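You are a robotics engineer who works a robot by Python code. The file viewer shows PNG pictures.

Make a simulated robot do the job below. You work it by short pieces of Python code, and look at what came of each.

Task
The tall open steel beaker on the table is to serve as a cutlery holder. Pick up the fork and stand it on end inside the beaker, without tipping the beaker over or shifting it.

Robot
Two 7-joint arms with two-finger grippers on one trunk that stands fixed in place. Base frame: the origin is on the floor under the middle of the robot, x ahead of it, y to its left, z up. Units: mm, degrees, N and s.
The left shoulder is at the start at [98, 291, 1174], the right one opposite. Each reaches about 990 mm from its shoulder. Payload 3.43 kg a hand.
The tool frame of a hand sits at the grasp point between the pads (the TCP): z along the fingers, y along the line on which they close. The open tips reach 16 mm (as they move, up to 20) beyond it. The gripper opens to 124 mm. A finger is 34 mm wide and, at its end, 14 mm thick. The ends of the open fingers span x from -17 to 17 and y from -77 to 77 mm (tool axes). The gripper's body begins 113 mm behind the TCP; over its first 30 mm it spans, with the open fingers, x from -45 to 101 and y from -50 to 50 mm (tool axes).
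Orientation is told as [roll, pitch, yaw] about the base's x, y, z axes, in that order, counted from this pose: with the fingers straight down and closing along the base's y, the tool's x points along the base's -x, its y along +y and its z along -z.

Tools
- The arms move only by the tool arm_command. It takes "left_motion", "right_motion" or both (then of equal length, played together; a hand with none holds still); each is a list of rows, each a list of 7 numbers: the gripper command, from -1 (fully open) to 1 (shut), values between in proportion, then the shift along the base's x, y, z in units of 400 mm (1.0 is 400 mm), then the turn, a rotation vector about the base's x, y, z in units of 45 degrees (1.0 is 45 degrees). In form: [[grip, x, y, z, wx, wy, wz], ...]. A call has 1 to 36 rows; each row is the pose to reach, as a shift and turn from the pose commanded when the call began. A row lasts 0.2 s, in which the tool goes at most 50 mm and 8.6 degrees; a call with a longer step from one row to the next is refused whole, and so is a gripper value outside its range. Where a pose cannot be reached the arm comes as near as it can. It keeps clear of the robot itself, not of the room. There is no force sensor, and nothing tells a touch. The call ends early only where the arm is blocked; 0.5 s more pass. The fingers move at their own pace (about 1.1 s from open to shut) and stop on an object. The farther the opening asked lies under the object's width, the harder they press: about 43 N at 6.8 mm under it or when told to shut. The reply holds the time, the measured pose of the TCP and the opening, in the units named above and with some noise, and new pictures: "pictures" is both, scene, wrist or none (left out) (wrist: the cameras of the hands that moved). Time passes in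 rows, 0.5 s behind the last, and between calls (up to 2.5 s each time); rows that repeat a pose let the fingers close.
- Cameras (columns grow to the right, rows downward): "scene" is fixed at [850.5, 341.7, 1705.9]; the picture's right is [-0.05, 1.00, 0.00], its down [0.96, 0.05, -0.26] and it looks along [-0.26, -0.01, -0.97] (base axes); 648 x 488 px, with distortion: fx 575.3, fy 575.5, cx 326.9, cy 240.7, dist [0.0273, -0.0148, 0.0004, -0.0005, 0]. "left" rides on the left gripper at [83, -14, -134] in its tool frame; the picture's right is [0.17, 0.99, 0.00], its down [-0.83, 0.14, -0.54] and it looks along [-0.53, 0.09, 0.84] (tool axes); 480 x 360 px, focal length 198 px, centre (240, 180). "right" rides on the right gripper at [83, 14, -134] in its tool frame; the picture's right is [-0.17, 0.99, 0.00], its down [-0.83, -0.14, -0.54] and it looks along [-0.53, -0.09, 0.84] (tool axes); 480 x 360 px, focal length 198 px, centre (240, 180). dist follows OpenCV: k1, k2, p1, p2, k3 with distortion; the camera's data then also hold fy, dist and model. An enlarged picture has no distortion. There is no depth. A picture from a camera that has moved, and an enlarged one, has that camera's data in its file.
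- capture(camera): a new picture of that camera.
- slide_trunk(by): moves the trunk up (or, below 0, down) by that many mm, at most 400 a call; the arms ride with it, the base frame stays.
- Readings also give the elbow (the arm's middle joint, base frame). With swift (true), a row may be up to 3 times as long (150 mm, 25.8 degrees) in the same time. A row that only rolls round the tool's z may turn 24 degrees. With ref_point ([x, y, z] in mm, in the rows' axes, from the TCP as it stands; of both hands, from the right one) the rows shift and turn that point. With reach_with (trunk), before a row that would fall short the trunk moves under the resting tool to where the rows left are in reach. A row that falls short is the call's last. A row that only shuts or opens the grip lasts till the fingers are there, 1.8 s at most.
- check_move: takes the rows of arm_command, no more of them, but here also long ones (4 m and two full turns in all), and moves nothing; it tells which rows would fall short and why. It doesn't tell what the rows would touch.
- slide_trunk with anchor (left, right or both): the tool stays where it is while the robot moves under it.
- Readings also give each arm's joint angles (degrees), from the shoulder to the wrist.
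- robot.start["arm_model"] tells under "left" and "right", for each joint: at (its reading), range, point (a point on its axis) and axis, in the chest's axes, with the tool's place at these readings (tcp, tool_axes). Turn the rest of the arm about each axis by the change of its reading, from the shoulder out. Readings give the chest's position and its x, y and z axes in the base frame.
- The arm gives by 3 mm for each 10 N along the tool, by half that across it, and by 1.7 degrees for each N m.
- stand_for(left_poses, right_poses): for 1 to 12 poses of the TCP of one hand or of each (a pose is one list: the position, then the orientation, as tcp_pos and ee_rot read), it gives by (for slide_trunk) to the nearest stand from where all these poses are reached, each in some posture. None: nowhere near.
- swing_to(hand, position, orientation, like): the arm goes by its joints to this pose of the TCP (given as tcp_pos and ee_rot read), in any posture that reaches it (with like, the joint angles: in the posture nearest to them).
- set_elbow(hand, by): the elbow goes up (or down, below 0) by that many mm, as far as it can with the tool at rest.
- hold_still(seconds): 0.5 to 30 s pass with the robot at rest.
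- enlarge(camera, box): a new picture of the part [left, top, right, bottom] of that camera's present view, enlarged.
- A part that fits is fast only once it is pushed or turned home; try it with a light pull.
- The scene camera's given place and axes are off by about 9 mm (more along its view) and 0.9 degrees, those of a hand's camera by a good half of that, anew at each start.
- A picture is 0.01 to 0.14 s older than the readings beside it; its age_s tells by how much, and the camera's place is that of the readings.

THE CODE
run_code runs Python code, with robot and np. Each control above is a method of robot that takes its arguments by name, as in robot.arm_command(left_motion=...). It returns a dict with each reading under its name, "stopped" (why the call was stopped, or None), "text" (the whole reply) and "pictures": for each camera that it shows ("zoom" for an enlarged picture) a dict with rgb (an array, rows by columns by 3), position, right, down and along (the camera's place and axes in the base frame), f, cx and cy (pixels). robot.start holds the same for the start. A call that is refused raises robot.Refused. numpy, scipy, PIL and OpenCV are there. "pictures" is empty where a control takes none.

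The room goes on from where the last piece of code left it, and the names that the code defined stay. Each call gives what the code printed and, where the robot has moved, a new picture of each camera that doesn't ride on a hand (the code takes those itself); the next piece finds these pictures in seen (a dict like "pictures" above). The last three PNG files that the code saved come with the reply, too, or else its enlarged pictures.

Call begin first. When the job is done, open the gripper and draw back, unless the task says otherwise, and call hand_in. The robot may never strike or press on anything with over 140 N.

Request:
begin()

```text
The code runs in /workdir/runs/start0.
time_s: 0.0
left_tcp_pos: [417.1, 573.8, 1008.5]
left_ee_rot: [0.1, 0.0, 0.0]
left_opening: 124.1
left_joint angles: [32.4, 128.0, -5.3, 115.7, -64.9, 30.5, 121.5]
left_elbow: [135.9, 597.3, 1406.6]
right_tcp_pos: [431.1, 48.5, 1049.3]
right_ee_rot: [0.0, 0.0, 0.0]
right_opening: 124.1
right_joint angles: [156.8, -3.1, -89.5, 100.6, -82.0, 31.4, -163.9]
right_elbow: [420.1, -238.0, 1376.3]
trunk travel left (down, up): [-325.0, 266.0]
chest position: [81.3, 0.0, 1184.5]
chest axes: [[0.8241, 0.0, -0.5664], [0.0, 1.0, 0.0], [0.5664, 0.0, 0.8241]]
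at 0 s; pictures: scene
```

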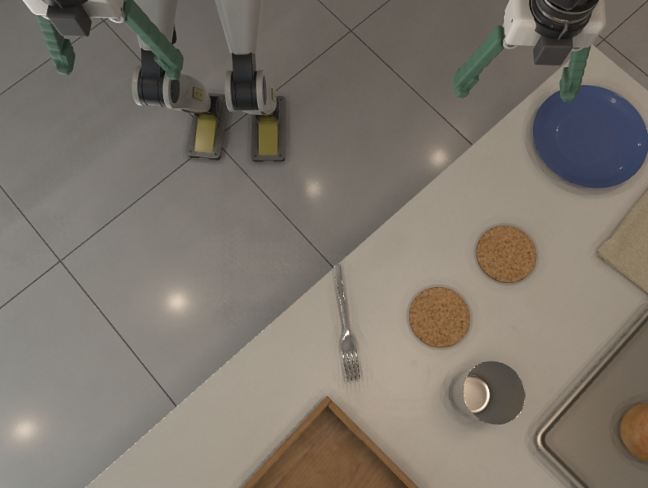

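```python
print(robot.start.keys())
print(robot.start['arm_model'])
print({k:v for k,v in robot.start['pictures']['scene'].items() if k!='rgb'})
from PIL import Image
r=robot.enlarge(camera='scene',box=[290,250,410,400]); Image.fromarray(r['pictures']['zoom']['rgb']).save('a.png')
print({k:v for k,v in r['pictures']['zoom'].items() if k!='rgb'})
zf=r['pictures']['zoom']
r=robot.enlarge(camera='scene',box=[430,340,550,450]); Image.fromarray(r['pictures']['zoom']['rgb']).save('b.png')
zb=r['pictures']['zoom']
r=robot.capture(camera='left'); Image.fromarray(r['pictures']['left']['rgb']).save('c.png')
print({k:v for k,v in r['pictures']['left'].items() if k!='rgb'})
L0=r['pictures']['left']
print(r['text'])
```

```text
dict_keys(['stopped', 'text', 'time_s', 'left_tcp_pos', 'left_ee_rot', 'left_opening', 'left_joint angles', 'left_elbow', 'right_tcp_pos', 'right_ee_rot', 'right_opening', 'right_joint angles', 'right_elbow', 'trunk travel left (down, up)', 'chest position', 'chest axes', 'pictures', 'arm_model'])
{'left': {'at': [32.42, 128.02, -5.31, 115.67, -64.94, 30.51, 121.48], 'range': [[-66.0, 170.0], [-23.0, 147.0], [-147.0, 147.0], [2.0, 144.0], [-84.0, 84.0], [-115.0, 115.0], [-172.0, 172.0]], 'point': [[20.0, 216.1, 0.0], [20.0, 291.0, 0.0], [-18.1, 381.9, 60.0], [-78.8, 595.9, 215.2], [181.2, 539.8, 291.9], [237.9, 574.6, 247.0], [269.0, 574.6, 201.7]], 'axis': [[0.0, -1.0, 0.0], [0.8442, 0.0, 0.5361], [0.3302, -0.7878, -0.5199], [0.3424, 0.6133, -0.7118], [-0.0834, -0.7347, -0.6732], [-0.7027, 0.5224, -0.483], [-0.5664, 0.0002, 0.8241]], 'slides': [False, False, False, False, False, False, False], 'tcp': [376.6, 574.5, 45.1], 'tool_axes': [[-0.8241, 0.0001, -0.5664], [0.0002, 1.0, -0.0001], [0.5664, -0.0002, -0.8241]]}, 'right': {'at': [156.83, -3.1, -89.49, 100.6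, -82.01, 31.4, -163.92], 'range': [[-66.0, 170.0], [-23.0, 147.0], [-147.0, 147.0], [2.0, 144.0], [-84.0, 84.0], [-115.0, 115.0], [-172.0, 172.0]], 'point': [[20.0, -216.0, 0.0], [20.0, -291.0, 0.0], [65.4, -284.7, 106.0], [170.2, -238.1, 351.8], [154.6, 36.6, 321.5], [226.6, 48.2, 287.8], [257.7, 48.1, 242.5]], 'axis': [[0.0, -1.0, 0.0], [0.9194, 0.0, -0.3934], [0.3928, 0.0541, 0.918], [-0.9191, -0.0088, 0.3938], [0.3807, 0.237, 0.8938], [-0.2281, 0.9608, -0.1576], [0.5666, -0.0007, -0.824]], 'slides': [False, False, False, False, False, False, False], 'tcp': [365.4, 48.0, 85.9], 'tool_axes': [[-0.824, -0.0003, -0.5666], [0.0001, 1.0, -0.0007], [0.5666, -0.0007, -0.824]]}}
{'position': array([ 850.5,  341.7, 1705.9]), 'right': array([-0.0516,  0.9987,  0.    ]), 'down': array([ 0.9649,  0.0498, -0.2578]), 'along': array([-0.2575, -0.0133, -0.9662]), 'f': 575.3, 'cx': 326.9, 'cy': 240.7, 'fy': 575.5, 'dist': array([ 0.0273, -0.0148,  0.0004, -0.0005,  0.    ]), 'model': 'radial', 'age_s': 0.033}
{'position': array([ 850.5,  341.7, 1705.9]), 'right': array([-0.0516,  0.9987,  0.    ]), 'down': array([ 0.9649,  0.0498, -0.2578]), 'along': array([-0.2575, -0.0133, -0.9662]), 'f': 1874.1, 'cx': 248.7, 'cy': -30.3, 'age_s': 0.033}
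{'position': array([ 334.8,  559.8, 1142.1]), 'right': array([-1.651e-01,  9.863e-01,  2.000e-04]), 'down': array([0.8312, 0.1391, 0.5383]), 'along': array([ 0.5309,  0.089 , -0.8428]), 'f': 197.8, 'cx': 240.0, 'cy': 180.0, 'age_s': 0.047}
taken
at 0 s; pictures: a.png, b.png, c.png
```

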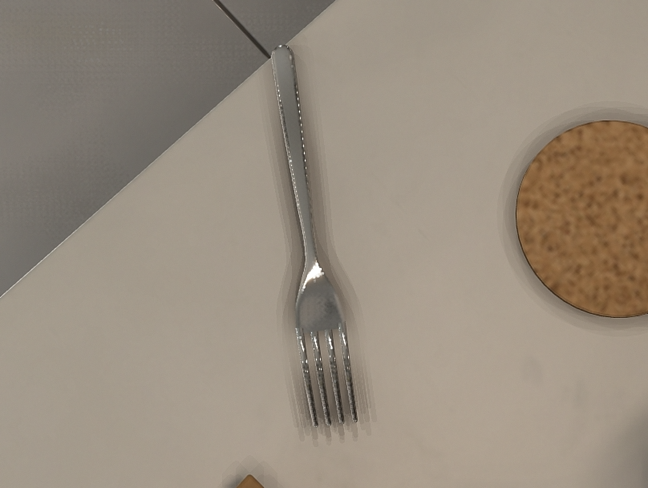

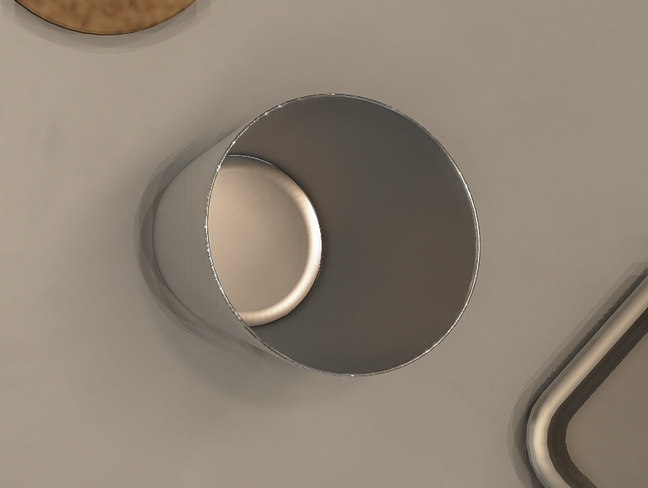

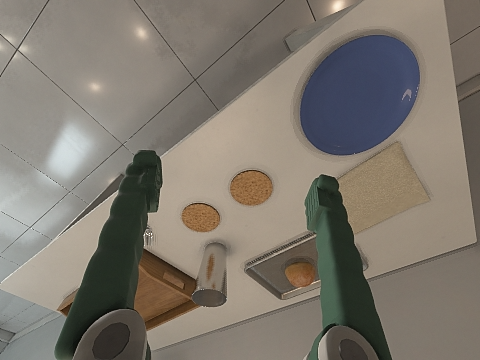

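```python
import cv2
S0=robot.start['pictures']['scene']
def ray(c,u,v):
    if 'dist' in c and c.get('dist') is not None:
        K=np.array([[c['f'],0,c['cx']],[0,c.get('fy',c['f']),c['cy']],[0,0,1]])
        x,y=cv2.undistortPoints(np.array([[[u,v]]],float),K,np.array(c['dist']))[0,0]
    else:
        x=(u-c['cx'])/c['f'];y=(v-c['cy'])/c['f']
    d=np.array(c['along'])+x*np.array(c['right'])+y*np.array(c['down'])
    return np.array(c['position'],float),d/np.linalg.norm(d)
def onz(c,u,v,z):
    p,d=ray(c,u,v);return p+d*(z-p[2])/d[2]
def tri(*obs):
    A=np.zeros((3,3));b=np.zeros(3);rs=[ray(*o) for o in obs]
    for p,d in rs:
        M=np.eye(3)-np.outer(d,d);A+=M;b+=M@p
    X=np.linalg.solve(A,b)
    return X,[round(float(np.linalg.norm(np.cross(X-p,d))),1) for p,d in rs]
def proj(c,X):
    d=np.array(X,float)-c['position'];z=d@c['along']
    return np.array([c['cx']+c['f']*(d@c['right'])/z,c['cy']+c['f']*(d@c['down'])/z])
np.set_printoptions(precision=1,suppress=True)
print(tri((S0,439,317),(L0,201,217)))
print(tri((S0,506,254),(L0,251,187)))
print(tri((S0,494,393),(L0,209,298)))
print(tri((S0,329,398),(L0,197,281)))
r=robot.capture(camera='right'); R0=r['pictures']['right'];Image.fromarray(R0['rgb']).resize((960,720),Image.LANCZOS).save('c.png')
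r=robot.enlarge(camera='left',box=[120,160,300,320]); Lz=r['pictures']['zoom'];Image.fromarray(Lz['rgb']).save('a.png')
```

```text
(array([716.3, 519.4, 749. ]), [1.8, 1.8])
(array([601.7, 634.1, 744.2]), [2.4, 2.4])
(array([836.3, 568.3, 893.7]), [0.3, 0.3])
(array([860.4, 437.8, 837.5]), [93.0, 93.0])
at 0 s; pictures: c.png, a.png
```

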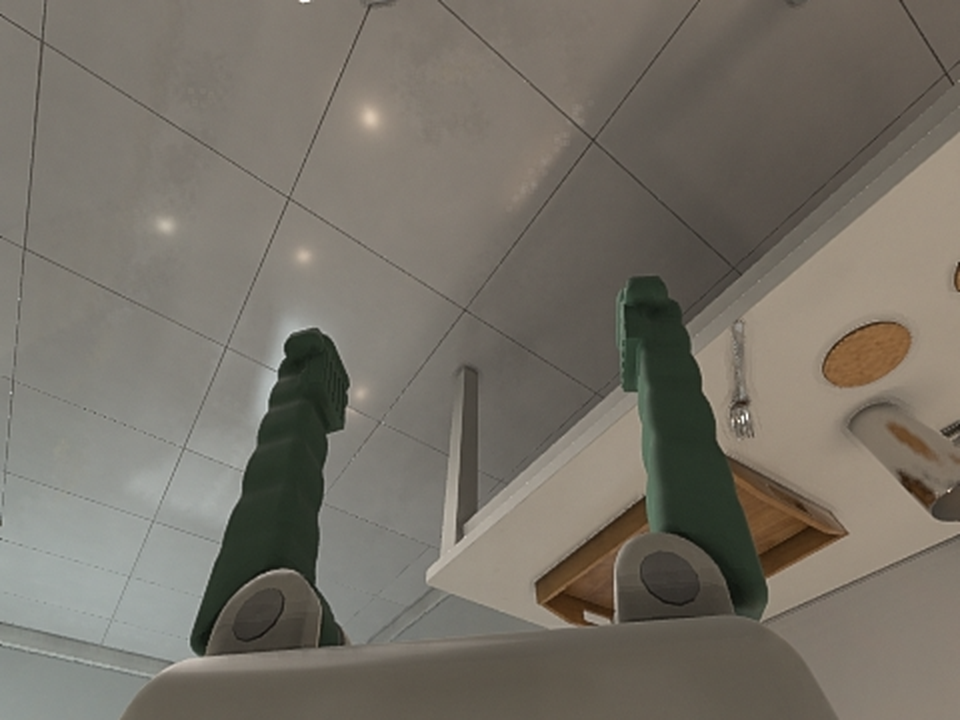

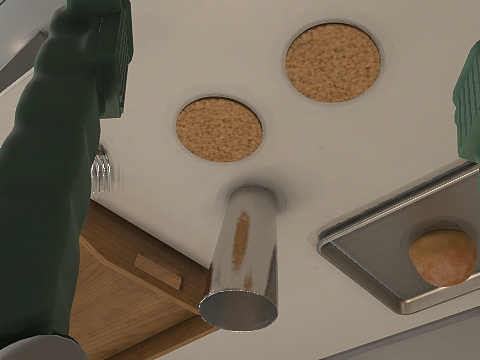

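```python
from scipy.spatial.transform import Rotation as Rot, Slerp
RD=np.diag([-1.,1,-1])
def rpy2R(r): return Rot.from_euler('xyz',r,degrees=True).as_matrix()@RD
def R2rpy(R): return Rot.from_matrix(R@RD.T).as_euler('xyz',degrees=True)
print('fork end',onz(zf,282,45,745),'neck',onz(zf,311,255,750),'tips',onz(zf,336,424,750))
for uv in [(206,230),(480,245),(333,94),(352,376)]: print('rim',onz(zb,*uv,890))
for uv in [(153,238),(321,243),(236,155),(245,326)]: print('bot',onz(zb,*uv,744))
cur={'p':np.array(robot.start['left_tcp_pos'],float),'R':rpy2R([0,0,0]),'g':-1.0}
def rows_to(p,R,g=None,step=35,astep=7,p0=None,R0_=None,minn=1):
    p0=cur['p'];Rs=cur['R']
    g=cur['g'] if g is None else g
    dp=np.array(p,float)-p0; rv=Rot.from_matrix(R@Rs.T).as_rotvec(degrees=True)
    n=max(minn,int(np.ceil(max(np.linalg.norm(dp)/step,np.linalg.norm(rv)/astep))))
    return [[g,*(dp*(i/n)/400),*(rv*(i/n)/45)] for i in range(1,n+1)]
def show(r):
    print({k:r[k] for k in ['stopped','time_s','left_tcp_pos','left_ee_rot','left_opening','left_joint angles','left_elbow','chest position']})
def go(p,R=None,g=None,step=35,astep=7,hold=0,pics='wrist',minn=1):
    R=cur['R'] if R is None else R
    rows=rows_to(p,R,g,step,astep,minn=minn); rows+= [rows[-1]]*hold
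    rows=[[float(x) for x in r] for r in rows]
    r=robot.arm_command(left_motion=rows,pictures=pics)
    cur['p']=np.array(p,float);cur['R']=R;cur['g']=rows[-1][0]
    show(r)
    if r['stopped'] or np.linalg.norm(np.array(r['left_tcp_pos'])-cur['p'])>4: print('!!',r['text'])
    return r
def Rins(az,down=0):
    # tool z points at azimuth az, 'down' degrees under the horizontal, tool x up
    a=np.radians(az);d=np.radians(down)
    z=np.array([np.cos(a)*np.cos(d),np.sin(a)*np.cos(d),-np.sin(d)])
    x=np.array([np.cos(a)*np.sin(d),np.sin(a)*np.sin(d),np.cos(d)])
    return np.column_stack([x,np.cross(z,x),z])
for az in [-90,-45,0,20,45,90,120]:
    print(az,R2rpy(Rins(az,1)),robot.stand_for(left_poses=[[836,568,925,*map(float,R2rpy(Rins(az,1)))],[836,568,1100,*map(float,R2rpy(Rins(az,1)))]])['text'])
print(robot.stand_for(left_poses=[[660,350,760,0,0,8]])['text'])
```

```text
fork end [634.4 348.  745. ] neck [743.7 367.8 750. ] tips [826.3 383.8 750. ]
rim [836.9 527.9 890. ]
rim [837. 612. 890.]
rim [793.7 567.9 890. ]
rim [877.6 571.8 890. ]
bot [838.2 541.9 744. ]
bot [836.8 602.8 744. ]
bot [807.3 572.4 744. ]
bot [867.2 574.9 744. ]
-90 [ 0. 89. 90.] by: None
-45 [ -0.  89. 135.] by: -300.0
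0 [  0.  89. 180.] by: -100.0
20 [   0.   89. -160.] by: 0.0
45 [   0.   89. -135.] by: -100.0
90 [ -0.  89. -90.] by: -300.0
120 [ -0.  89. -60.] by: None
by: 0.0
at 0 s; pictures: scene
```

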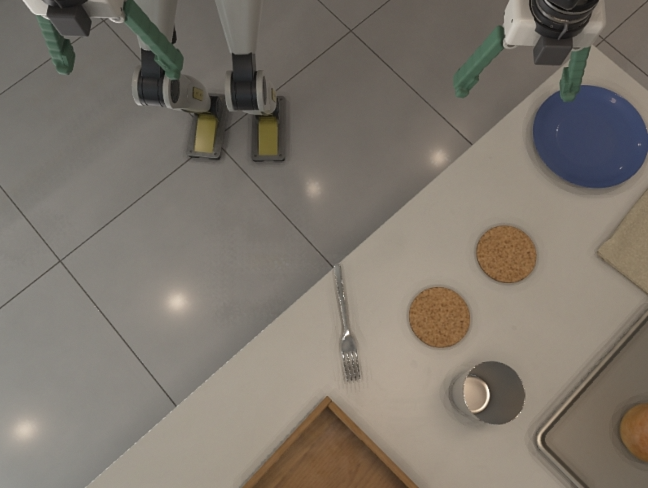

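```python
Rg=rpy2R([0,0,10.6])
rows=rows_to([640,350,900],Rg)
print(robot.check_move(left_motion=[[float(x) for x in r] for r in rows])['text'])
r=go([640,350,900],Rg,hold=1)
L1=r['pictures']['left'];Image.fromarray(L1['rgb']).resize((960,720),Image.LANCZOS).save('a.png')
```

```text
every row is in reach
{'stopped': None, 'time_s': 2.7, 'left_tcp_pos': [640.8, 352.6, 897.9], 'left_ee_rot': [0.1, -0.1, 10.4], 'left_opening': 124.1, 'left_joint angles': [-29.1, 145.9, 50.7, 88.5, -66.9, 22.1, 151.7], 'left_elbow': [405.3, 487.4, 1302.3], 'chest position': [81.1, 0.6, 1185.1]}
at 3 s; pictures: scene, a.png
```

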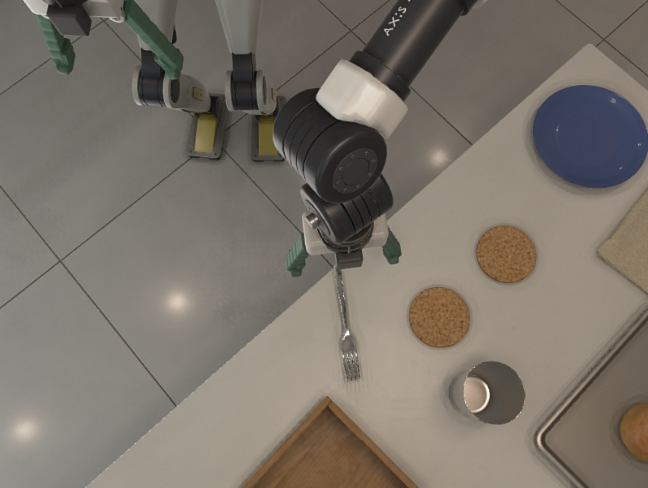

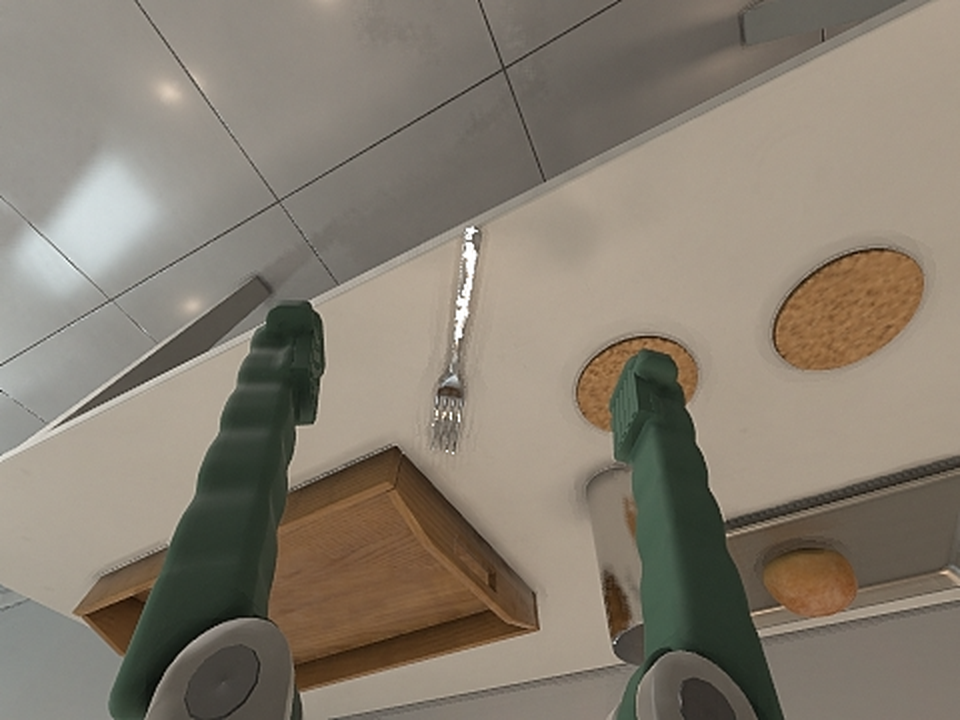

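```python
r=robot.enlarge(camera='left',box=[150,105,320,235]); Z1=r['pictures']['zoom'];Image.fromarray(Z1['rgb']).resize((Z1['rgb'].shape[1]*2,Z1['rgb'].shape[0]*2),Image.LANCZOS).save('a.png')
print(Z1['rgb'].shape)
r=robot.set_elbow(hand='left',by=-120);show(r);print(r['text'])
```

```text
(360, 480, 3)
{'stopped': None, 'time_s': 4.0, 'left_tcp_pos': [641.8, 351.5, 898.0], 'left_ee_rot': [0.1, -0.1, 10.4], 'left_opening': 124.1, 'left_joint angles': [-39.1, 142.0, 68.7, 85.2, -80.2, 13.7, 146.3], 'left_elbow': [410.3, 505.1, 1258.6], 'chest position': [80.5, -0.1, 1188.8]}
time_s: 4.0
left_tcp_pos: [641.8, 351.5, 898.0]
left_ee_rot: [0.1, -0.1, 10.4]
left_opening: 124.1
left_joint angles: [-39.1, 142.0, 68.7, 85.2, -80.2, 13.7, 146.3]
left_elbow: [410.3, 505.1, 1258.6]
left hand out of reach, approached as far as the arm can: row 1
right_tcp_pos: [431.0, 48.4, 1049.1]
right_ee_rot: [0.0, 0.0, 0.0]
right_opening: 124.1
right_joint angles: [156.3, -3.1, -89.8, 100.8, -81.7, 31.0, -163.8]
right_elbow: [421.8, -237.4, 1378.5]
trunk travel left (down, up): [-325.0, 266.0]
chest position: [80.5, -0.1, 1188.8]
chest axes: [[0.8259, 0.0001, -0.5638], [0.0, 1.0, 0.0001], [0.5638, -0.0001, 0.8259]]
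at 4 s; pictures: scene, a.png
```

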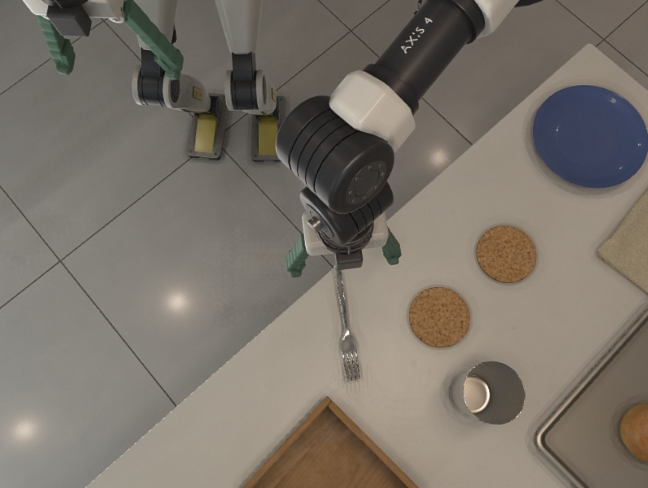

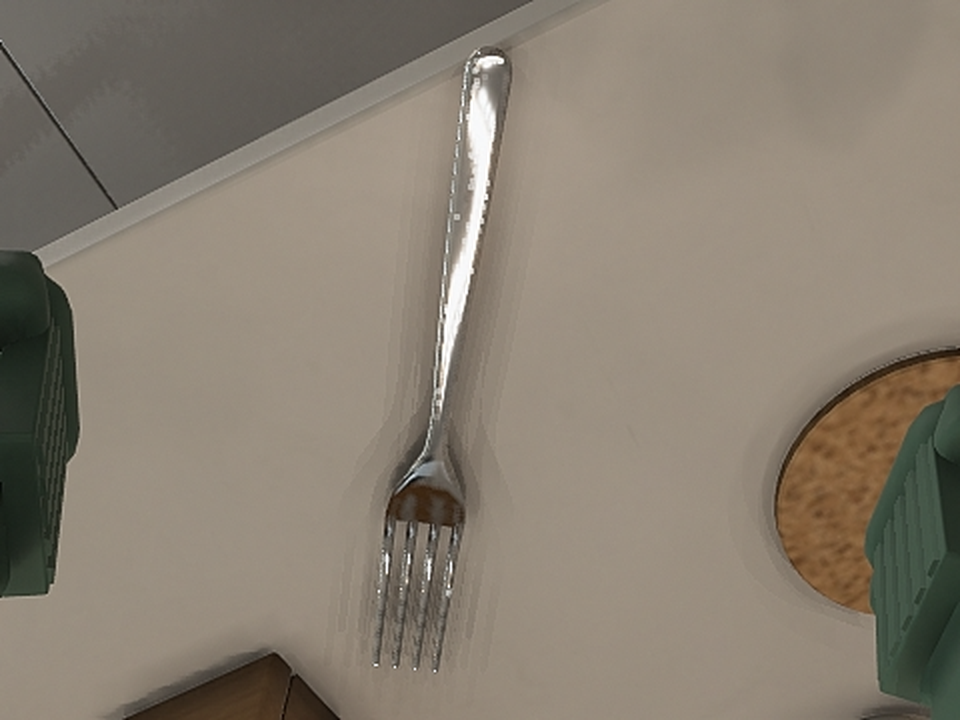

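```python
print(tri((zf,282,45),(Z1,245,23.5)))
print(tri((zf,336,424),(Z1,203,334.5)))
r=go([640,400,860],Rg,hold=2)
r=robot.enlarge(camera='left',box=[110,95,300,250]); Z2=r['pictures']['zoom'];Image.fromarray(Z2['rgb']).resize((960,720),Image.LANCZOS).save('a.png')
r=go([650,290,860],Rg,hold=2)
r=robot.enlarge(camera='left',box=[190,105,380,260]); Z3=r['pictures']['zoom'];Image.fromarray(Z3['rgb']).resize((960,720),Image.LANCZOS).save('b.png')
print(Z2['rgb'].shape,Z3['rgb'].shape)
```

```text
(array([632.3, 346.5, 734.7]), [1.6, 1.6])
(array([826.7, 383.5, 766.7]), [0.5, 0.5])
{'stopped': None, 'time_s': 4.9, 'left_tcp_pos': [640.3, 399.7, 859.9], 'left_ee_rot': [0.0, -0.1, 10.4], 'left_opening': 124.1, 'left_joint angles': [-36.9, 139.5, 58.1, 84.6, -71.8, 15.7, 143.0], 'left_elbow': [394.2, 520.5, 1256.8], 'chest position': [81.7, 0.8, 1183.6]}
{'stopped': None, 'time_s': 6.2, 'left_tcp_pos': [648.7, 298.0, 857.6], 'left_ee_rot': [-0.4, -0.1, 10.8], 'left_opening': 124.1, 'left_joint angles': [-48.5, 146.8, 79.2, 82.3, -83.6, 6.8, 149.7], 'left_elbow': [431.8, 476.1, 1206.9], 'chest position': [81.5, 0.8, 1183.6]}
!! time_s: 6.2
left_tcp_pos: [648.7, 298.0, 857.6]
left_ee_rot: [-0.4, -0.1, 10.8]
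left_opening: 124.1
left_joint angles: [-48.5, 146.8, 79.2, 82.3, -83.6, 6.8, 149.7]
left_elbow: [431.8, 476.1, 1206.9]
left hand out of reach, approached as far as the arm can: row 4 (row 4: joint 2, 5 at its end (1 is at the shoulder); short by 8.0 mm and 0.0 degrees)
right_tcp_pos: [430.7, 48.4, 1049.1]
right_ee_rot: [-0.1, 0.0, 0.0]
right_opening: 124.1
right_joint angles: [157.0, -3.1, -89.4, 100.5, -82.1, 31.5, -164.0]
right_elbow: [423.8, -235.8, 1380.2]
left joints allow a turn about the tool's z of: [320.0, -20.0]
trunk travel left (down, up): [-325.0, 266.0]
chest position: [81.5, 0.8, 1183.6]
chest axes: [[0.8239, 0.0001, -0.5668], [0.0, 1.0, 0.0001], [0.5668, -0.0001, 0.8239]]
(360, 480, 3) (360, 480, 3)
at 6 s; pictures: scene, a.png, b.png
```

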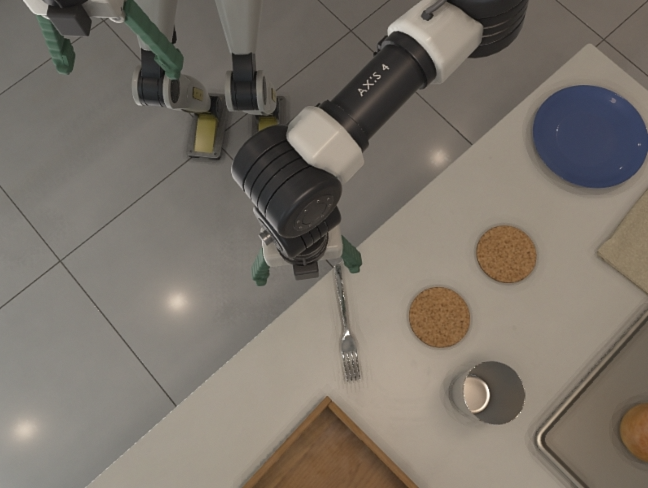

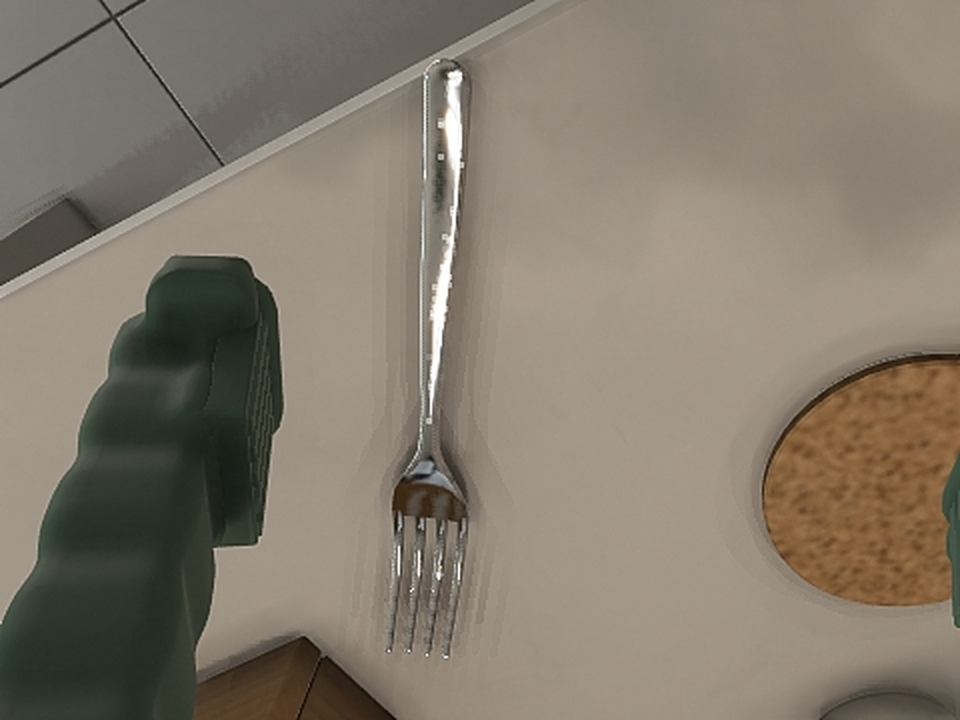

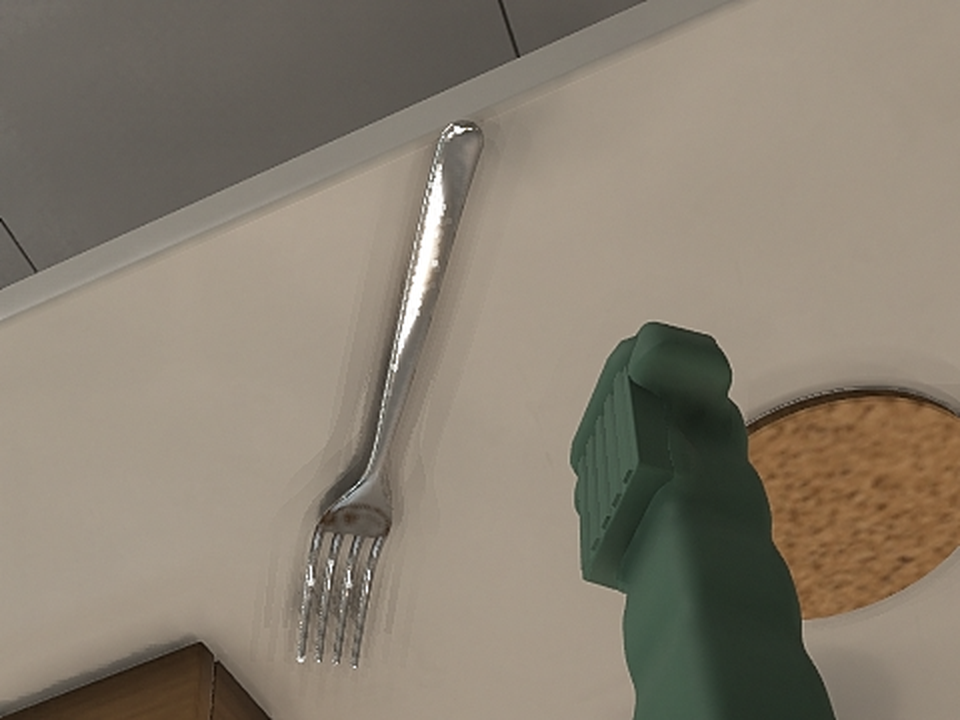

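```python
print('end',tri((Z1,245,23.5),(Z2,222.5,29.5),(Z3,231.5,60.5)))
for a,b,c in [((376,665),(389,652),(301,661)),((435,671),(446,657),(356,666))]:
    print('tip',tri((Z1,a[0]/2,a[1]/2),(Z2,b[0]/2,b[1]/2),(Z3,c[0]/2,c[1]/2)))
print('root',tri((Z1,424/2,523/2),(Z2,430/2,518/2),(Z3,349/2,535/2)))
print('tray',tri((Z1,275/2,653/2),(Z2,304/2,637/2),(Z3,200/2,642/2)))
AM=robot.start['arm_model']
def fk(q,chest_p,chest_R,h='left'):
    m=AM[h];R=np.eye(3);t=np.zeros(3);pts=[]
    for i in range(7):
        a=np.array(m['axis'][i]);a/=np.linalg.norm(a);p=np.array(m['point'][i])
        Ri=Rot.from_rotvec(a*np.radians(q[i]-m['at'][i])).as_matrix()
        pts.append(chest_R@(R@p+t)+chest_p)
        t=t+R@(p-Ri@p);R=R@Ri
    return chest_R@(R@np.array(m['tcp'])+t)+chest_p, chest_R@R@np.array(m['tool_axes']).T, pts
cp=np.array(robot.start['chest position']);cR=np.array(robot.start['chest axes']).T
p,R,pts=fk([-48.5, 146.8, 79.2, 82.3, -83.6, 6.8, 149.7],cp,cR);print(p,R2rpy(R),pts[3])
from scipy.optimize import least_squares
def ik(p,R,h='left',n=40,cp=cp,cR=cR):
    rg=np.array(AM[h]['range']);mid=rg.mean(1);half=(rg[:,1]-rg[:,0])/2;out=[]
    rs=np.random.RandomState(0)
    for k in range(n):
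        def f(q):
            pp,RR,_=fk(q,cp,cR,h)
            return np.r_[pp-p,Rot.from_matrix(RR@R.T).as_rotvec()*300,((q-mid)/half)**4*1.5]
        s=least_squares(f,mid+half*rs.uniform(-.9,.9,7),bounds=(rg[:,0],rg[:,1]),max_nfev=80)
        if np.linalg.norm(s.fun[:6])<1.5 and not any(np.abs(s.x-o).max()<15 for o in out): out.append(s.x)
    return out
for nm,p,R in [('grasp',[655,351,760],Rg),('above',[655,351,900],Rg),('ins',[836,570,925],Rins(20)),('insup',[836,570,1100],Rins(20))]:
    print(nm)
    for q in ik(np.array(p),R,n=14): print('  ',q,fk(q,cp,cR)[2][3])
```

```text
end (array([626.7, 342.6, 757.8]), [0.7, 0.4, 0.5])
tip (array([817.9, 371.7, 777.4]), [0.5, 0.4, 0.3])
tip (array([812.6, 390.3, 778.4]), [0.1, 0.3, 0.2])
root (array([771.4, 371.8, 759.2]), [0.6, 0.3, 0.3])
tray (array([843.6, 341. , 758.1]), [0.6, 0.5, 0.4])
[649.4 297.2 858.6] [-0.3 -0.1 10.8] [ 435.2  475.3 1208.5]
grasp
   [ 127.7   34.8 -114.    77.2  -68.9    7.3  143.8] [ 430.5  486.6 1178.6]
   [ 133.6  -19.7  126.1   79.7   58.8   14.  -140.6] [ 467.1  186.  1213.3]
above
   [ 146.8   34.2 -122.2   83.3  -73.1   20.4  147.6] [ 412.8  484.7 1284.1]
   [ 149.8  -20.1  127.6   85.5   63.5   25.8 -143. ] [ 440.6  182.8 1313.8]
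ins
   [  71.1   50.1  -51.7   80.7   32.5  -30.7 -124.8] [272.4 569.8 971.2]
   [ 74.6 -11.7  57.1  81.7 -22.9 -24.  147.7] [357.4 239.3 892.2]
   [110.8 -15.9 118.   79.5 -40.8 -44.2 100.4] [ 461.2  212.7 1069.2]
   [  83.8   54.8  -74.5   80.1   37.   -36.  -113.1] [ 290.7  587.5 1018.6]
   [ 104.4   55.8 -107.7   79.5   40.6  -43.7  -97. ] [ 321.2  592.1 1081.1]
insup
   [  91.9   62.4  -59.6   94.4   13.5  -46.4 -111. ] [ 277.5  619.1 1077.7]
   [ 82.9  -9.9  45.3  94.5  -9.7 -43.8 148.7] [399.2 247.5 935.9]
   [140.7 -17.  126.   94.4 -13.3 -54.   67.2] [ 463.5  203.  1259.9]
   [ 103.8   64.8  -76.3   94.4   14.4  -47.4 -103.4] [ 280.   625.9 1112.5]
   [ 126.7   65.  -107.    94.3   15.2  -49.2  -90.3] [ 288.3  626.8 1171.1]
   [  76.9   54.5  -35.1   94.5   11.3  -44.7 -125.3] [ 277.8  593.6 1014.9]
at 6 s; pictures: none, as the robot has not moved
```

```python
for q in ([-30,100,60,95,-65,0,110],[-30,105,60,95,-60,0,110],[-40,110,65,95,-60,0,110]):
    q=np.array(q,float);q2=q.copy();q2[0]+=180;q2[1]=180-q[1];q2[2]-=180
    print(q,q2)
    for s in np.linspace(0,1,5):
        p,R,pts=fk(q+(q2-q)*s,cp,cR);print('  ',p,R2rpy(R),pts[3])
rows=rows_to([540,690,1080],rpy2R([0,-20,0]))
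print(robot.check_move(left_motion=[[float(x) for x in r] for r in rows])['text'])
```

```text
[-30. 100.  60.  95. -65.   0. 110.] [ 150.   80. -120.   95.  -65.    0.  110.]
   [575.4 624.6 871.2] [ -3.2 -19.9   5.9] [ 189.7  665.  1199.2]
   [530.2 685.1 876.2] [ -2.8 -20.3  13.1] [ 141.   673.5 1202.2]
   [518.9 671.8 844.3] [ -7.7 -19.1  16.4] [ 129.8  675.7 1170.7]
   [548.4 626.1 833.9] [ -9.4 -18.7  12.2] [ 161.3  671.5 1159.5]
   [575.4 624.5 871.2] [ -3.2 -19.9   5.9] [ 189.7  665.  1199.2]
[-30. 105.  60.  95. -60.   0. 110.] [ 150.   75. -120.   95.  -60.    0.  110.]
   [625.2 587.6 893.7] [ -2.7 -24.7   0.7] [ 218.8  655.4 1213.1]
   [561.9 686.  903.2] [ -2.1 -25.5  11.5] [ 146.5  671.3 1217.9]
   [545.  669.6 855.4] [ -9.7 -23.7  17.1] [ 129.8  675.7 1170.7]
   [587.3 597.4 840.4] [-12.3 -23.1  11.1] [ 176.9  668.4 1154. ]
   [625.2 587.6 893.7] [ -2.7 -24.7   0.7] [ 218.8  655.4 1213.1]
[-40. 110.  65.  95. -60.   0. 110.] [ 140.   70. -115.   95.  -60.    0.  110.]
   [622.5 541.5 847.3] [ -2.5 -19.5  -4.6] [ 254.5  642.6 1202.6]
   [548.7 681.8 876.2] [  0.9 -20.8   8.6] [ 162.3  668.  1225.9]
   [515.6 669.6 817.7] [ -8.1 -18.9  16.6] [ 129.4  675.7 1167.9]
   [565.7 570.2 789.3] [-13.2 -17.8   9.5] [ 187.2  664.6 1135.2]
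   [622.5 541.5 847.3] [ -2.5 -19.5  -4.6] [ 254.6  642.6 1202.6]
every row is in reach
at 6 s; pictures: scene
```

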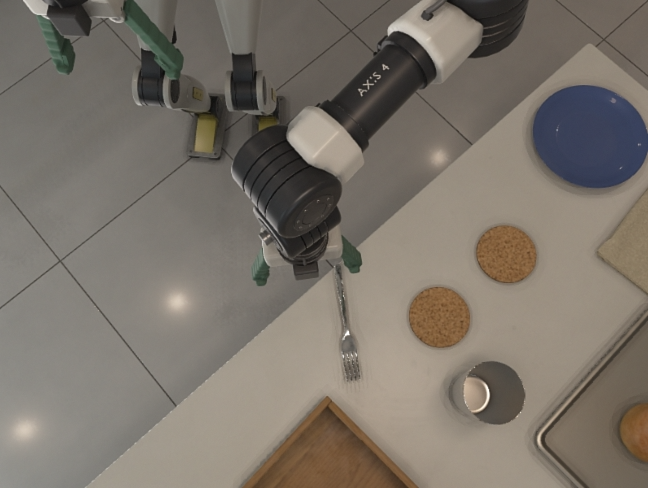

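```python
for q in ([-25,103,35,95,-60,0,110],[-22,102,36,95,-65,0,110]):
    q=np.array(q,float);q2=q.copy();q2[0]+=180;q2[1]=180-q[1];q2[2]-=180
    print(q,q2)
    for s in np.linspace(0,1,5):
        p,R,pts=fk(q+(q2-q)*s,cp,cR);print('  ',p,R2rpy(R),pts[3])
r=go([640,380,950],Rg,hold=1,pics='none')
r=go([600,660,1020],rpy2R([0,-35,5]),hold=1,pics='none')
```

```text
[-25. 103.  35.  95. -60.   0. 110.] [ 155.   77. -145.   95.  -60.    0.  110.]
   [481.8 651.  764.3] [ 2.7 -5.7  3.9] [ 201.2  661.7 1203.6]
   [420.6 707.8 765.4] [ 2.2 -6.1 13.5] [ 137.9  673.9 1202.1]
   [409.3 669.5 721.6] [-3.9 -4.5 15.7] [ 127.   675.7 1159.9]
   [448.2 620.2 711.6] [-5.5 -4.2  9.5] [ 169.   669.7 1149. ]
   [481.8 651.  764.3] [ 2.6 -5.7  3.9] [ 201.2  661.7 1203.5]
[-22. 102.  36.  95. -65.   0. 110.] [ 158.   78. -144.   95.  -65.    0.  110.]
   [477.6 658.6 784.4] [ 3.3 -4.9  5. ] [ 194.2  663.4 1205.9]
   [420.3 707.4 781.9] [ 2.5 -5.2 13.9] [ 135.9  674.1 1201.4]
   [412.  671.7 741. ] [-3.2 -3.7 15.5] [ 127.9  675.7 1161.9]
   [448.9 628.5 733.5] [-4.4 -3.4  9.7] [ 167.1  670.3 1154. ]
   [477.6 658.5 784.4] [ 3.3 -4.9  5. ] [ 194.2  663.4 1205.9]
{'stopped': None, 'time_s': 7.6, 'left_tcp_pos': [640.6, 389.3, 949.8], 'left_ee_rot': [-0.4, 0.0, 10.8], 'left_opening': 124.1, 'left_joint angles': [-26.2, 141.9, 55.2, 85.1, -76.0, 24.1, 143.8], 'left_elbow': [383.5, 507.5, 1315.9], 'chest position': [81.4, 0.2, 1185.0]}
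!! time_s: 7.6
left_tcp_pos: [640.6, 389.3, 949.8]
left_ee_rot: [-0.4, 0.0, 10.8]
left_opening: 124.1
left_joint angles: [-26.2, 141.9, 55.2, 85.1, -76.0, 24.1, 143.8]
left_elbow: [383.5, 507.5, 1315.9]
right_tcp_pos: [431.5, 48.6, 1049.0]
right_ee_rot: [0.0, 0.0, 0.0]
right_opening: 124.1
right_joint angles: [156.9, -3.1, -89.7, 100.7, -81.8, 31.4, -163.9]
right_elbow: [418.2, -236.9, 1378.7]
left joints allow a turn about the tool's z of: [320.0, -30.0]
trunk travel left (down, up): [-325.0, 266.0]
chest position: [81.4, 0.2, 1185.0]
chest axes: [[0.8241, 0.0, -0.5664], [-0.0001, 1.0, 0.0], [0.5664, 0.0001, 0.8241]]
{'stopped': None, 'time_s': 10.1, 'left_tcp_pos': [597.3, 668.3, 1019.9], 'left_ee_rot': [-0.4, -35.2, 5.1], 'left_opening': 124.1, 'left_joint angles': [6.4, 95.2, 43.8, 96.2, -70.8, -2.2, 104.7], 'left_elbow': [142.6, 671.0, 1215.5], 'chest position': [80.5, -0.9, 1184.0]}
!! time_s: 10.1
left_tcp_pos: [597.3, 668.3, 1019.9]
left_ee_rot: [-0.4, -35.2, 5.1]
left_opening: 124.1
left_joint angles: [6.4, 95.2, 43.8, 96.2, -70.8, -2.2, 104.7]
left_elbow: [142.6, 671.0, 1215.5]
right_tcp_pos: [431.3, 48.2, 1049.3]
right_ee_rot: [0.0, 0.0, 0.0]
right_opening: 124.1
right_joint angles: [157.0, -3.1, -89.6, 100.6, -81.9, 31.5, -163.9]
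right_elbow: [418.2, -236.9, 1378.7]
left joints allow a turn about the tool's z of: [280.0, -60.0]
trunk travel left (down, up): [-325.0, 266.0]
chest position: [80.5, -0.9, 1184.0]
chest axes: [[0.8239, 0.0003, -0.5668], [-0.0001, 1.0, 0.0003], [0.5668, -0.0002, 0.8239]]
at 10 s; pictures: scene
```

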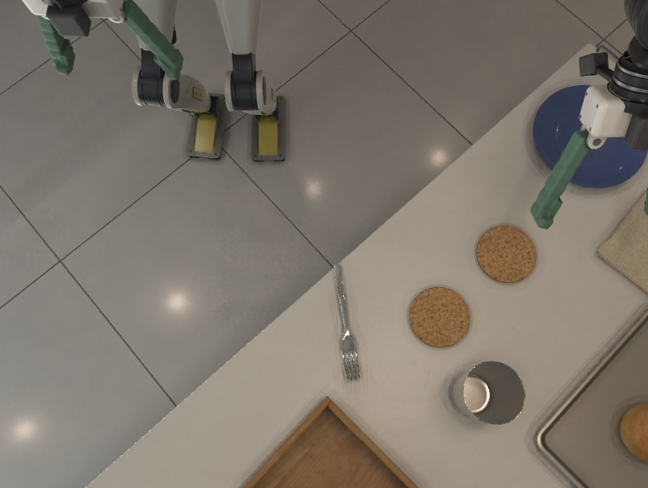

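```python
q=np.array([6.4, 95.2, 43.8, 96.2, -70.8, -2.2, 104.7]);q2=np.array([150,78,-100,96,-70,0,105.])
for s in np.linspace(0,1,7):
    p,R,pts=fk(q+(q2-q)*s,cp,cR);print('  ',p,R2rpy(R),pts[3])
p,R,_=fk(q2,cp,cR)
try:
    r=robot.swing_to(hand='left',position=[float(x) for x in p],orientation=[float(x) for x in R2rpy(R)],like=[float(x) for x in q2]);show(r)
    cur['p']=p;cur['R']=R;print(r['text'])
except robot.Refused as e: print('refused',e)
```

```text
[ 597.8  668.2 1020.8] [ -0.5 -35.2   5.2] [ 145.1  672.1 1212.5]
   [ 583.  680. 1006.] [ -3.6 -35.    9.1] [ 129.8  675.  1197.5]
   [583.4 669.8 987. ] [ -7.5 -34.5  11.1] [ 129.9  675.7 1178.5]
   [597.6 643.1 974.7] [-10.2 -34.1  10.4] [ 144.4  674.1 1165.3]
   [618.4 611.3 976. ] [-10.6 -34.2   7. ] [ 167.4  670.7 1165.9]
   [637.2 587.6 992.1] [ -7.9 -34.6   2. ] [ 189.4  665.9 1183.4]
   [ 647.2  584.2 1021. ] [ -2.3 -34.9  -3. ] [ 200.3  660.7 1215.9]
{'stopped': None, 'time_s': 18.1, 'left_tcp_pos': [646.8, 582.8, 1020.3], 'left_ee_rot': [-2.3, -35.2, -3.1], 'left_opening': 124.1, 'left_joint angles': [-41.6, 101.6, 92.0, 96.0, -71.1, -2.2, 104.1], 'left_elbow': [201.4, 658.8, 1210.4], 'chest position': [79.3, 0.7, 1193.7]}
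time_s: 18.1
left_tcp_pos: [646.8, 582.8, 1020.3]
left_ee_rot: [-2.3, -35.2, -3.1]
left_opening: 124.1
left_joint angles: [-41.6, 101.6, 92.0, 96.0, -71.1, -2.2, 104.1]
left_elbow: [201.4, 658.8, 1210.4]
right_tcp_pos: [431.0, 48.4, 1049.1]
right_ee_rot: [0.0, 0.0, 0.0]
right_opening: 124.1
right_joint angles: [155.5, -3.2, -90.1, 100.9, -81.5, 30.4, -163.6]
right_elbow: [421.7, -233.9, 1379.3]
trunk travel left (down, up): [-325.0, 266.0]
chest position: [79.3, 0.7, 1193.7]
chest axes: [[0.8285, 0.0, -0.56], [0.0, 1.0, 0.0001], [0.56, -0.0001, 0.8285]]
at 18 s; pictures: scene
```

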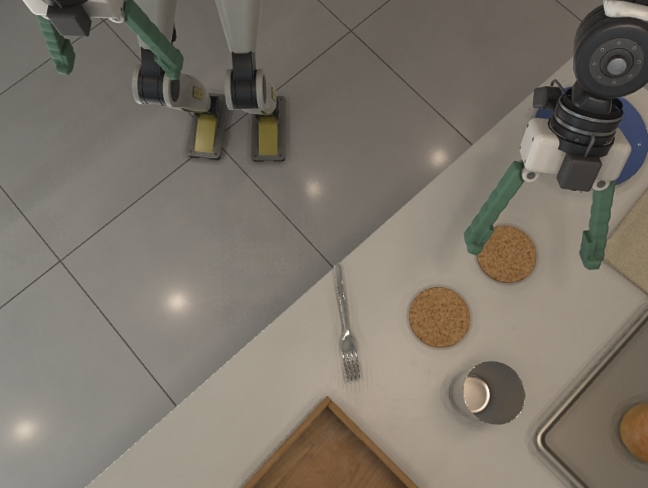

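```python
cp=np.array(r['chest position']);cR=np.array(r['chest axes']).T
q=np.array(r['left_joint angles'])
for q2 in ([110,65,-70,92,-45,-10,105],[105,60,-65,95,-45,0,110]):
  q2=np.array(q2,float)
  for s in np.linspace(0,1,7):
    p,R,pts=fk(q+(q2-q)*s,cp,cR);print('  ',p,R2rpy(R),pts[3])
  print()
# would the whole job work from the present posture?
def chk(path):
    rows=[]
    for p,R in path:
        rows.append([-1.,*map(float,(np.array(p)-cur['p'])/400),*map(float,Rot.from_matrix(R@cur['R'].T).as_rotvec(degrees=True)/45)])
    return robot.check_move(left_motion=rows)['text']
print(chk([([650,347,900],Rg),([650,347,765],Rg),([650,347,1000],Rg),([680,480,1080],rpy2R([0,0,-70])),([680,480,1100],rpy2R([0,20,-150])),([836,570,1100],Rins(20)),([836,570,930],Rins(20))]))
```

```text
[ 647.1  584.6 1021.2] [ -2.2 -35.2  -3. ] [ 201.   662.1 1210.6]
   [ 623.   658.1 1027.5] [ -1.5 -38.2   4.9] [ 155.2  671.9 1214.1]
   [ 606.7  694.8 1001. ] [ -6.9 -40.3  14.2] [ 125.4  676.6 1186.1]
   [621.4 679.7 959.2] [-15.1 -41.   21.1] [ 127.5  674.5 1143.9]
   [668.9 616.3 932. ] [-22.1 -41.9  22.3] [ 164.   664.9 1111. ]
   [729.4 526.9 939.2] [-24.2 -44.8  16.8] [ 223.2  648.6 1108.6]
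   [781.4 446.1 979.8] [-17.7 -49.8   4.6] [ 282.8  627.6 1147.1]

   [ 647.1  584.6 1021.2] [ -2.2 -35.2  -3. ] [ 201.   662.1 1210.6]
   [ 618.   651.4 1022.8] [ -4.3 -37.7   6.4] [ 151.2  672.8 1210.2]
   [601.1 675.1 990.5] [-12.9 -38.8  17. ] [ 120.3  676.9 1176.1]
   [618.3 640.4 946.2] [-24.3 -38.2  24.2] [ 124.8  672.7 1127.2]
   [666.7 551.7 922.3] [-34.1 -37.8  24.9] [ 167.6  659.3 1089. ]
   [720.5 433.1 935. ] [-39.1 -39.8  18.6] [ 235.9  637.8 1084.2]
   [756.8 322.1 974.2] [-35.6 -44.5   5.8] [ 305.9  610.3 1124.4]

left hand would fall short: row 4, 5 (row 4: joint 2, 5 at its end (1 is at the shoulder); short by 47.0 mm and 24.0 degrees; another posture of the arm reaches the last pose; with reach_with the robot looks for a place from which the rows are in reach)
at 18 s; pictures: scene
```

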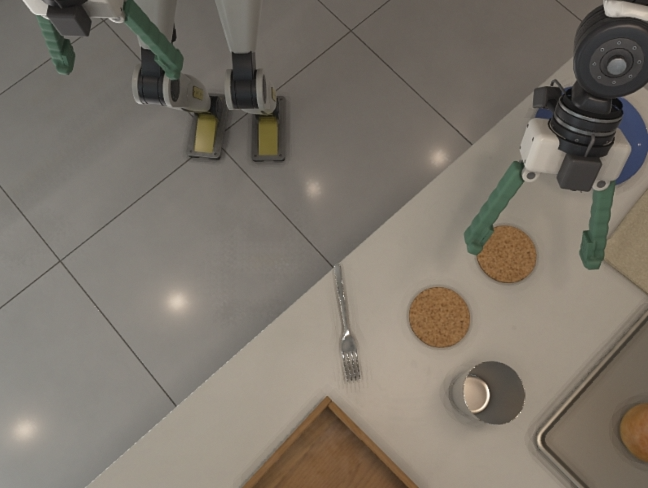

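```python
q2=np.array([105,70,-40,95,-35,0,105],float)
for s in np.linspace(0,1,7):
    p,R,pts=fk(q+(q2-q)*s,cp,cR);print('  ',p,R2rpy(R),pts[3])
try:
    r=robot.swing_to(hand='left',position=[float(x) for x in p],orientation=[float(x) for x in R2rpy(R)],like=[float(x) for x in q2]);show(r)
    cur['p']=p;cur['R']=R;print(r['text'])
except robot.Refused as e: print('refused',e)
```

```text
[ 647.1  584.6 1021.2] [ -2.2 -35.2  -3. ] [ 201.   662.1 1210.6]
   [ 644.3  636.9 1072.1] [ -3.7 -43.5   3.7] [ 159.2  670.7 1219.4]
   [ 643.5  667.8 1100.9] [-11.9 -51.1  13.6] [ 129.   675.9 1200.6]
   [ 660.5  666.  1119. ] [-26.6 -57.   26.1] [ 124.1  676.4 1167.3]
   [ 698.4  627.3 1147.2] [-44.8 -61.2  38.7] [ 148.5  671.5 1138. ]
   [ 743.6  555.7 1202.5] [-63.4 -65.2  49.2] [ 194.8  661.2 1130.8]
   [ 774.5  463.8 1286.6] [-82.  -71.1  59. ] [ 246.6  646.2 1156.5]
{'stopped': None, 'time_s': 28.5, 'left_tcp_pos': [774.2, 463.7, 1287.2], 'left_ee_rot': [-81.9, -71.1, 59.0], 'left_opening': 124.1, 'left_joint angles': [-46.8, 104.6, 99.1, 96.3, -20.3, 3.1, 113.0], 'left_elbow': [219.1, 656.0, 1212.5], 'chest position': [78.2, 0.0, 1200.1]}
time_s: 28.5
left_tcp_pos: [774.2, 463.7, 1287.2]
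left_ee_rot: [-81.9, -71.1, 59.0]
left_opening: 124.1
left_joint angles: [-46.8, 104.6, 99.1, 96.3, -20.3, 3.1, 113.0]
left_elbow: [219.1, 656.0, 1212.5]
right_tcp_pos: [431.0, 48.3, 1049.2]
right_ee_rot: [-0.1, 0.0, 0.0]
right_opening: 124.1
right_joint angles: [154.6, -3.2, -90.5, 101.2, -81.2, 29.8, -163.4]
right_elbow: [421.5, -236.6, 1387.2]
trunk travel left (down, up): [-344.0, 247.0]
chest position: [78.2, 0.0, 1200.1]
chest axes: [[0.8314, -0.0001, -0.5557], [0.0, 1.0, -0.0001], [0.5557, 0.0001, 0.8314]]
at 29 s; pictures: scene
```

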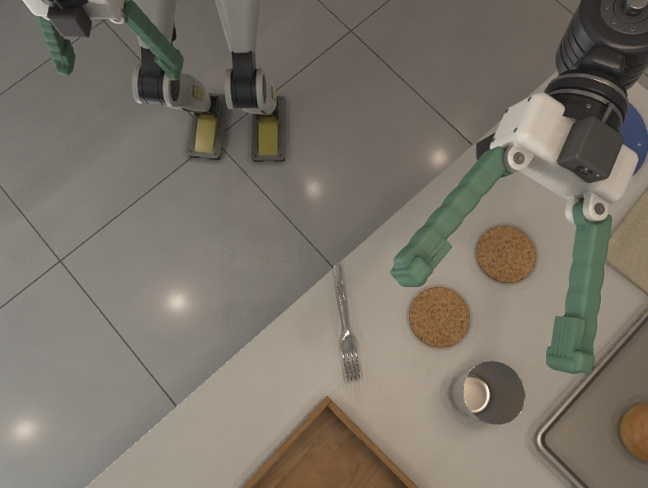

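```python
def sync(r):
    cur['p']=np.array(r['left_tcp_pos'],float);cur['R']=rpy2R(r['left_ee_rot'])
sync(r)
r=go([620,690,1130],rpy2R([0,-60,8]),hold=1,pics='none')
r=robot.set_elbow(hand='left',by=60);show(r)
r=robot.set_elbow(hand='left',by=-160);show(r);print(r['text'])
```

```text
{'stopped': None, 'time_s': 31.1, 'left_tcp_pos': [621.0, 689.0, 1125.0], 'left_ee_rot': [0.3, -60.2, 7.5], 'left_opening': 124.1, 'left_joint angles': [-39.2, 83.6, 93.0, 105.1, -51.5, -12.1, 100.8], 'left_elbow': [82.0, 677.0, 1191.1], 'chest position': [77.3, 1.2, 1205.9]}
!! time_s: 31.1
left_tcp_pos: [621.0, 689.0, 1125.0]
left_ee_rot: [0.3, -60.2, 7.5]
left_opening: 124.1
left_joint angles: [-39.2, 83.6, 93.0, 105.1, -51.5, -12.1, 100.8]
left_elbow: [82.0, 677.0, 1191.1]
right_tcp_pos: [431.5, 48.4, 1049.0]
right_ee_rot: [0.0, 0.0, 0.0]
right_opening: 124.1
right_joint angles: [153.7, -3.3, -91.0, 101.4, -80.7, 29.0, -163.2]
right_elbow: [423.8, -237.4, 1385.9]
left joints allow a turn about the tool's z of: [270.0, -70.0]
trunk travel left (down, up): [-344.0, 247.0]
chest position: [77.3, 1.2, 1205.9]
chest axes: [[0.8342, 0.0001, -0.5514], [0.0, 1.0, 0.0001], [0.5514, -0.0001, 0.8342]]
{'stopped': None, 'time_s': 32.4, 'left_tcp_pos': [620.9, 688.9, 1125.5], 'left_ee_rot': [0.3, -60.2, 7.5], 'left_opening': 124.1, 'left_joint angles': [-39.2, 83.6, 93.1, 105.1, -51.6, -12.1, 100.9], 'left_elbow': [85.5, 677.6, 1193.2], 'chest position': [76.9, 1.3, 1205.9]}
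{'stopped': None, 'time_s': 36.5, 'left_tcp_pos': [621.5, 688.9, 1125.4], 'left_ee_rot': [0.2, -60.1, 7.6], 'left_opening': 124.1, 'left_joint angles': [52.6, 67.1, 30.4, 101.1, -80.4, -26.0, 89.7], 'left_elbow': [166.1, 652.9, 1074.5], 'chest position': [77.2, 1.4, 1206.0]}
time_s: 36.5
left_tcp_pos: [621.5, 688.9, 1125.4]
left_ee_rot: [0.2, -60.1, 7.6]
left_opening: 124.1
left_joint angles: [52.6, 67.1, 30.4, 101.1, -80.4, -26.0, 89.7]
left_elbow: [166.1, 652.9, 1074.5]
left hand out of reach, approached as far as the arm can: row 1
right_tcp_pos: [431.5, 48.6, 1049.2]
right_ee_rot: [-0.1, 0.0, 0.0]
right_opening: 124.1
right_joint angles: [153.8, -3.3, -91.1, 101.4, -80.5, 29.1, -163.2]
right_elbow: [424.3, -236.1, 1388.3]
trunk travel left (down, up): [-348.0, 243.0]
chest position: [77.2, 1.4, 1206.0]
chest axes: [[0.8343, 0.0, -0.5513], [0.0, 1.0, -0.0001], [0.5513, 0.0001, 0.8343]]
at 36 s; pictures: scene
```

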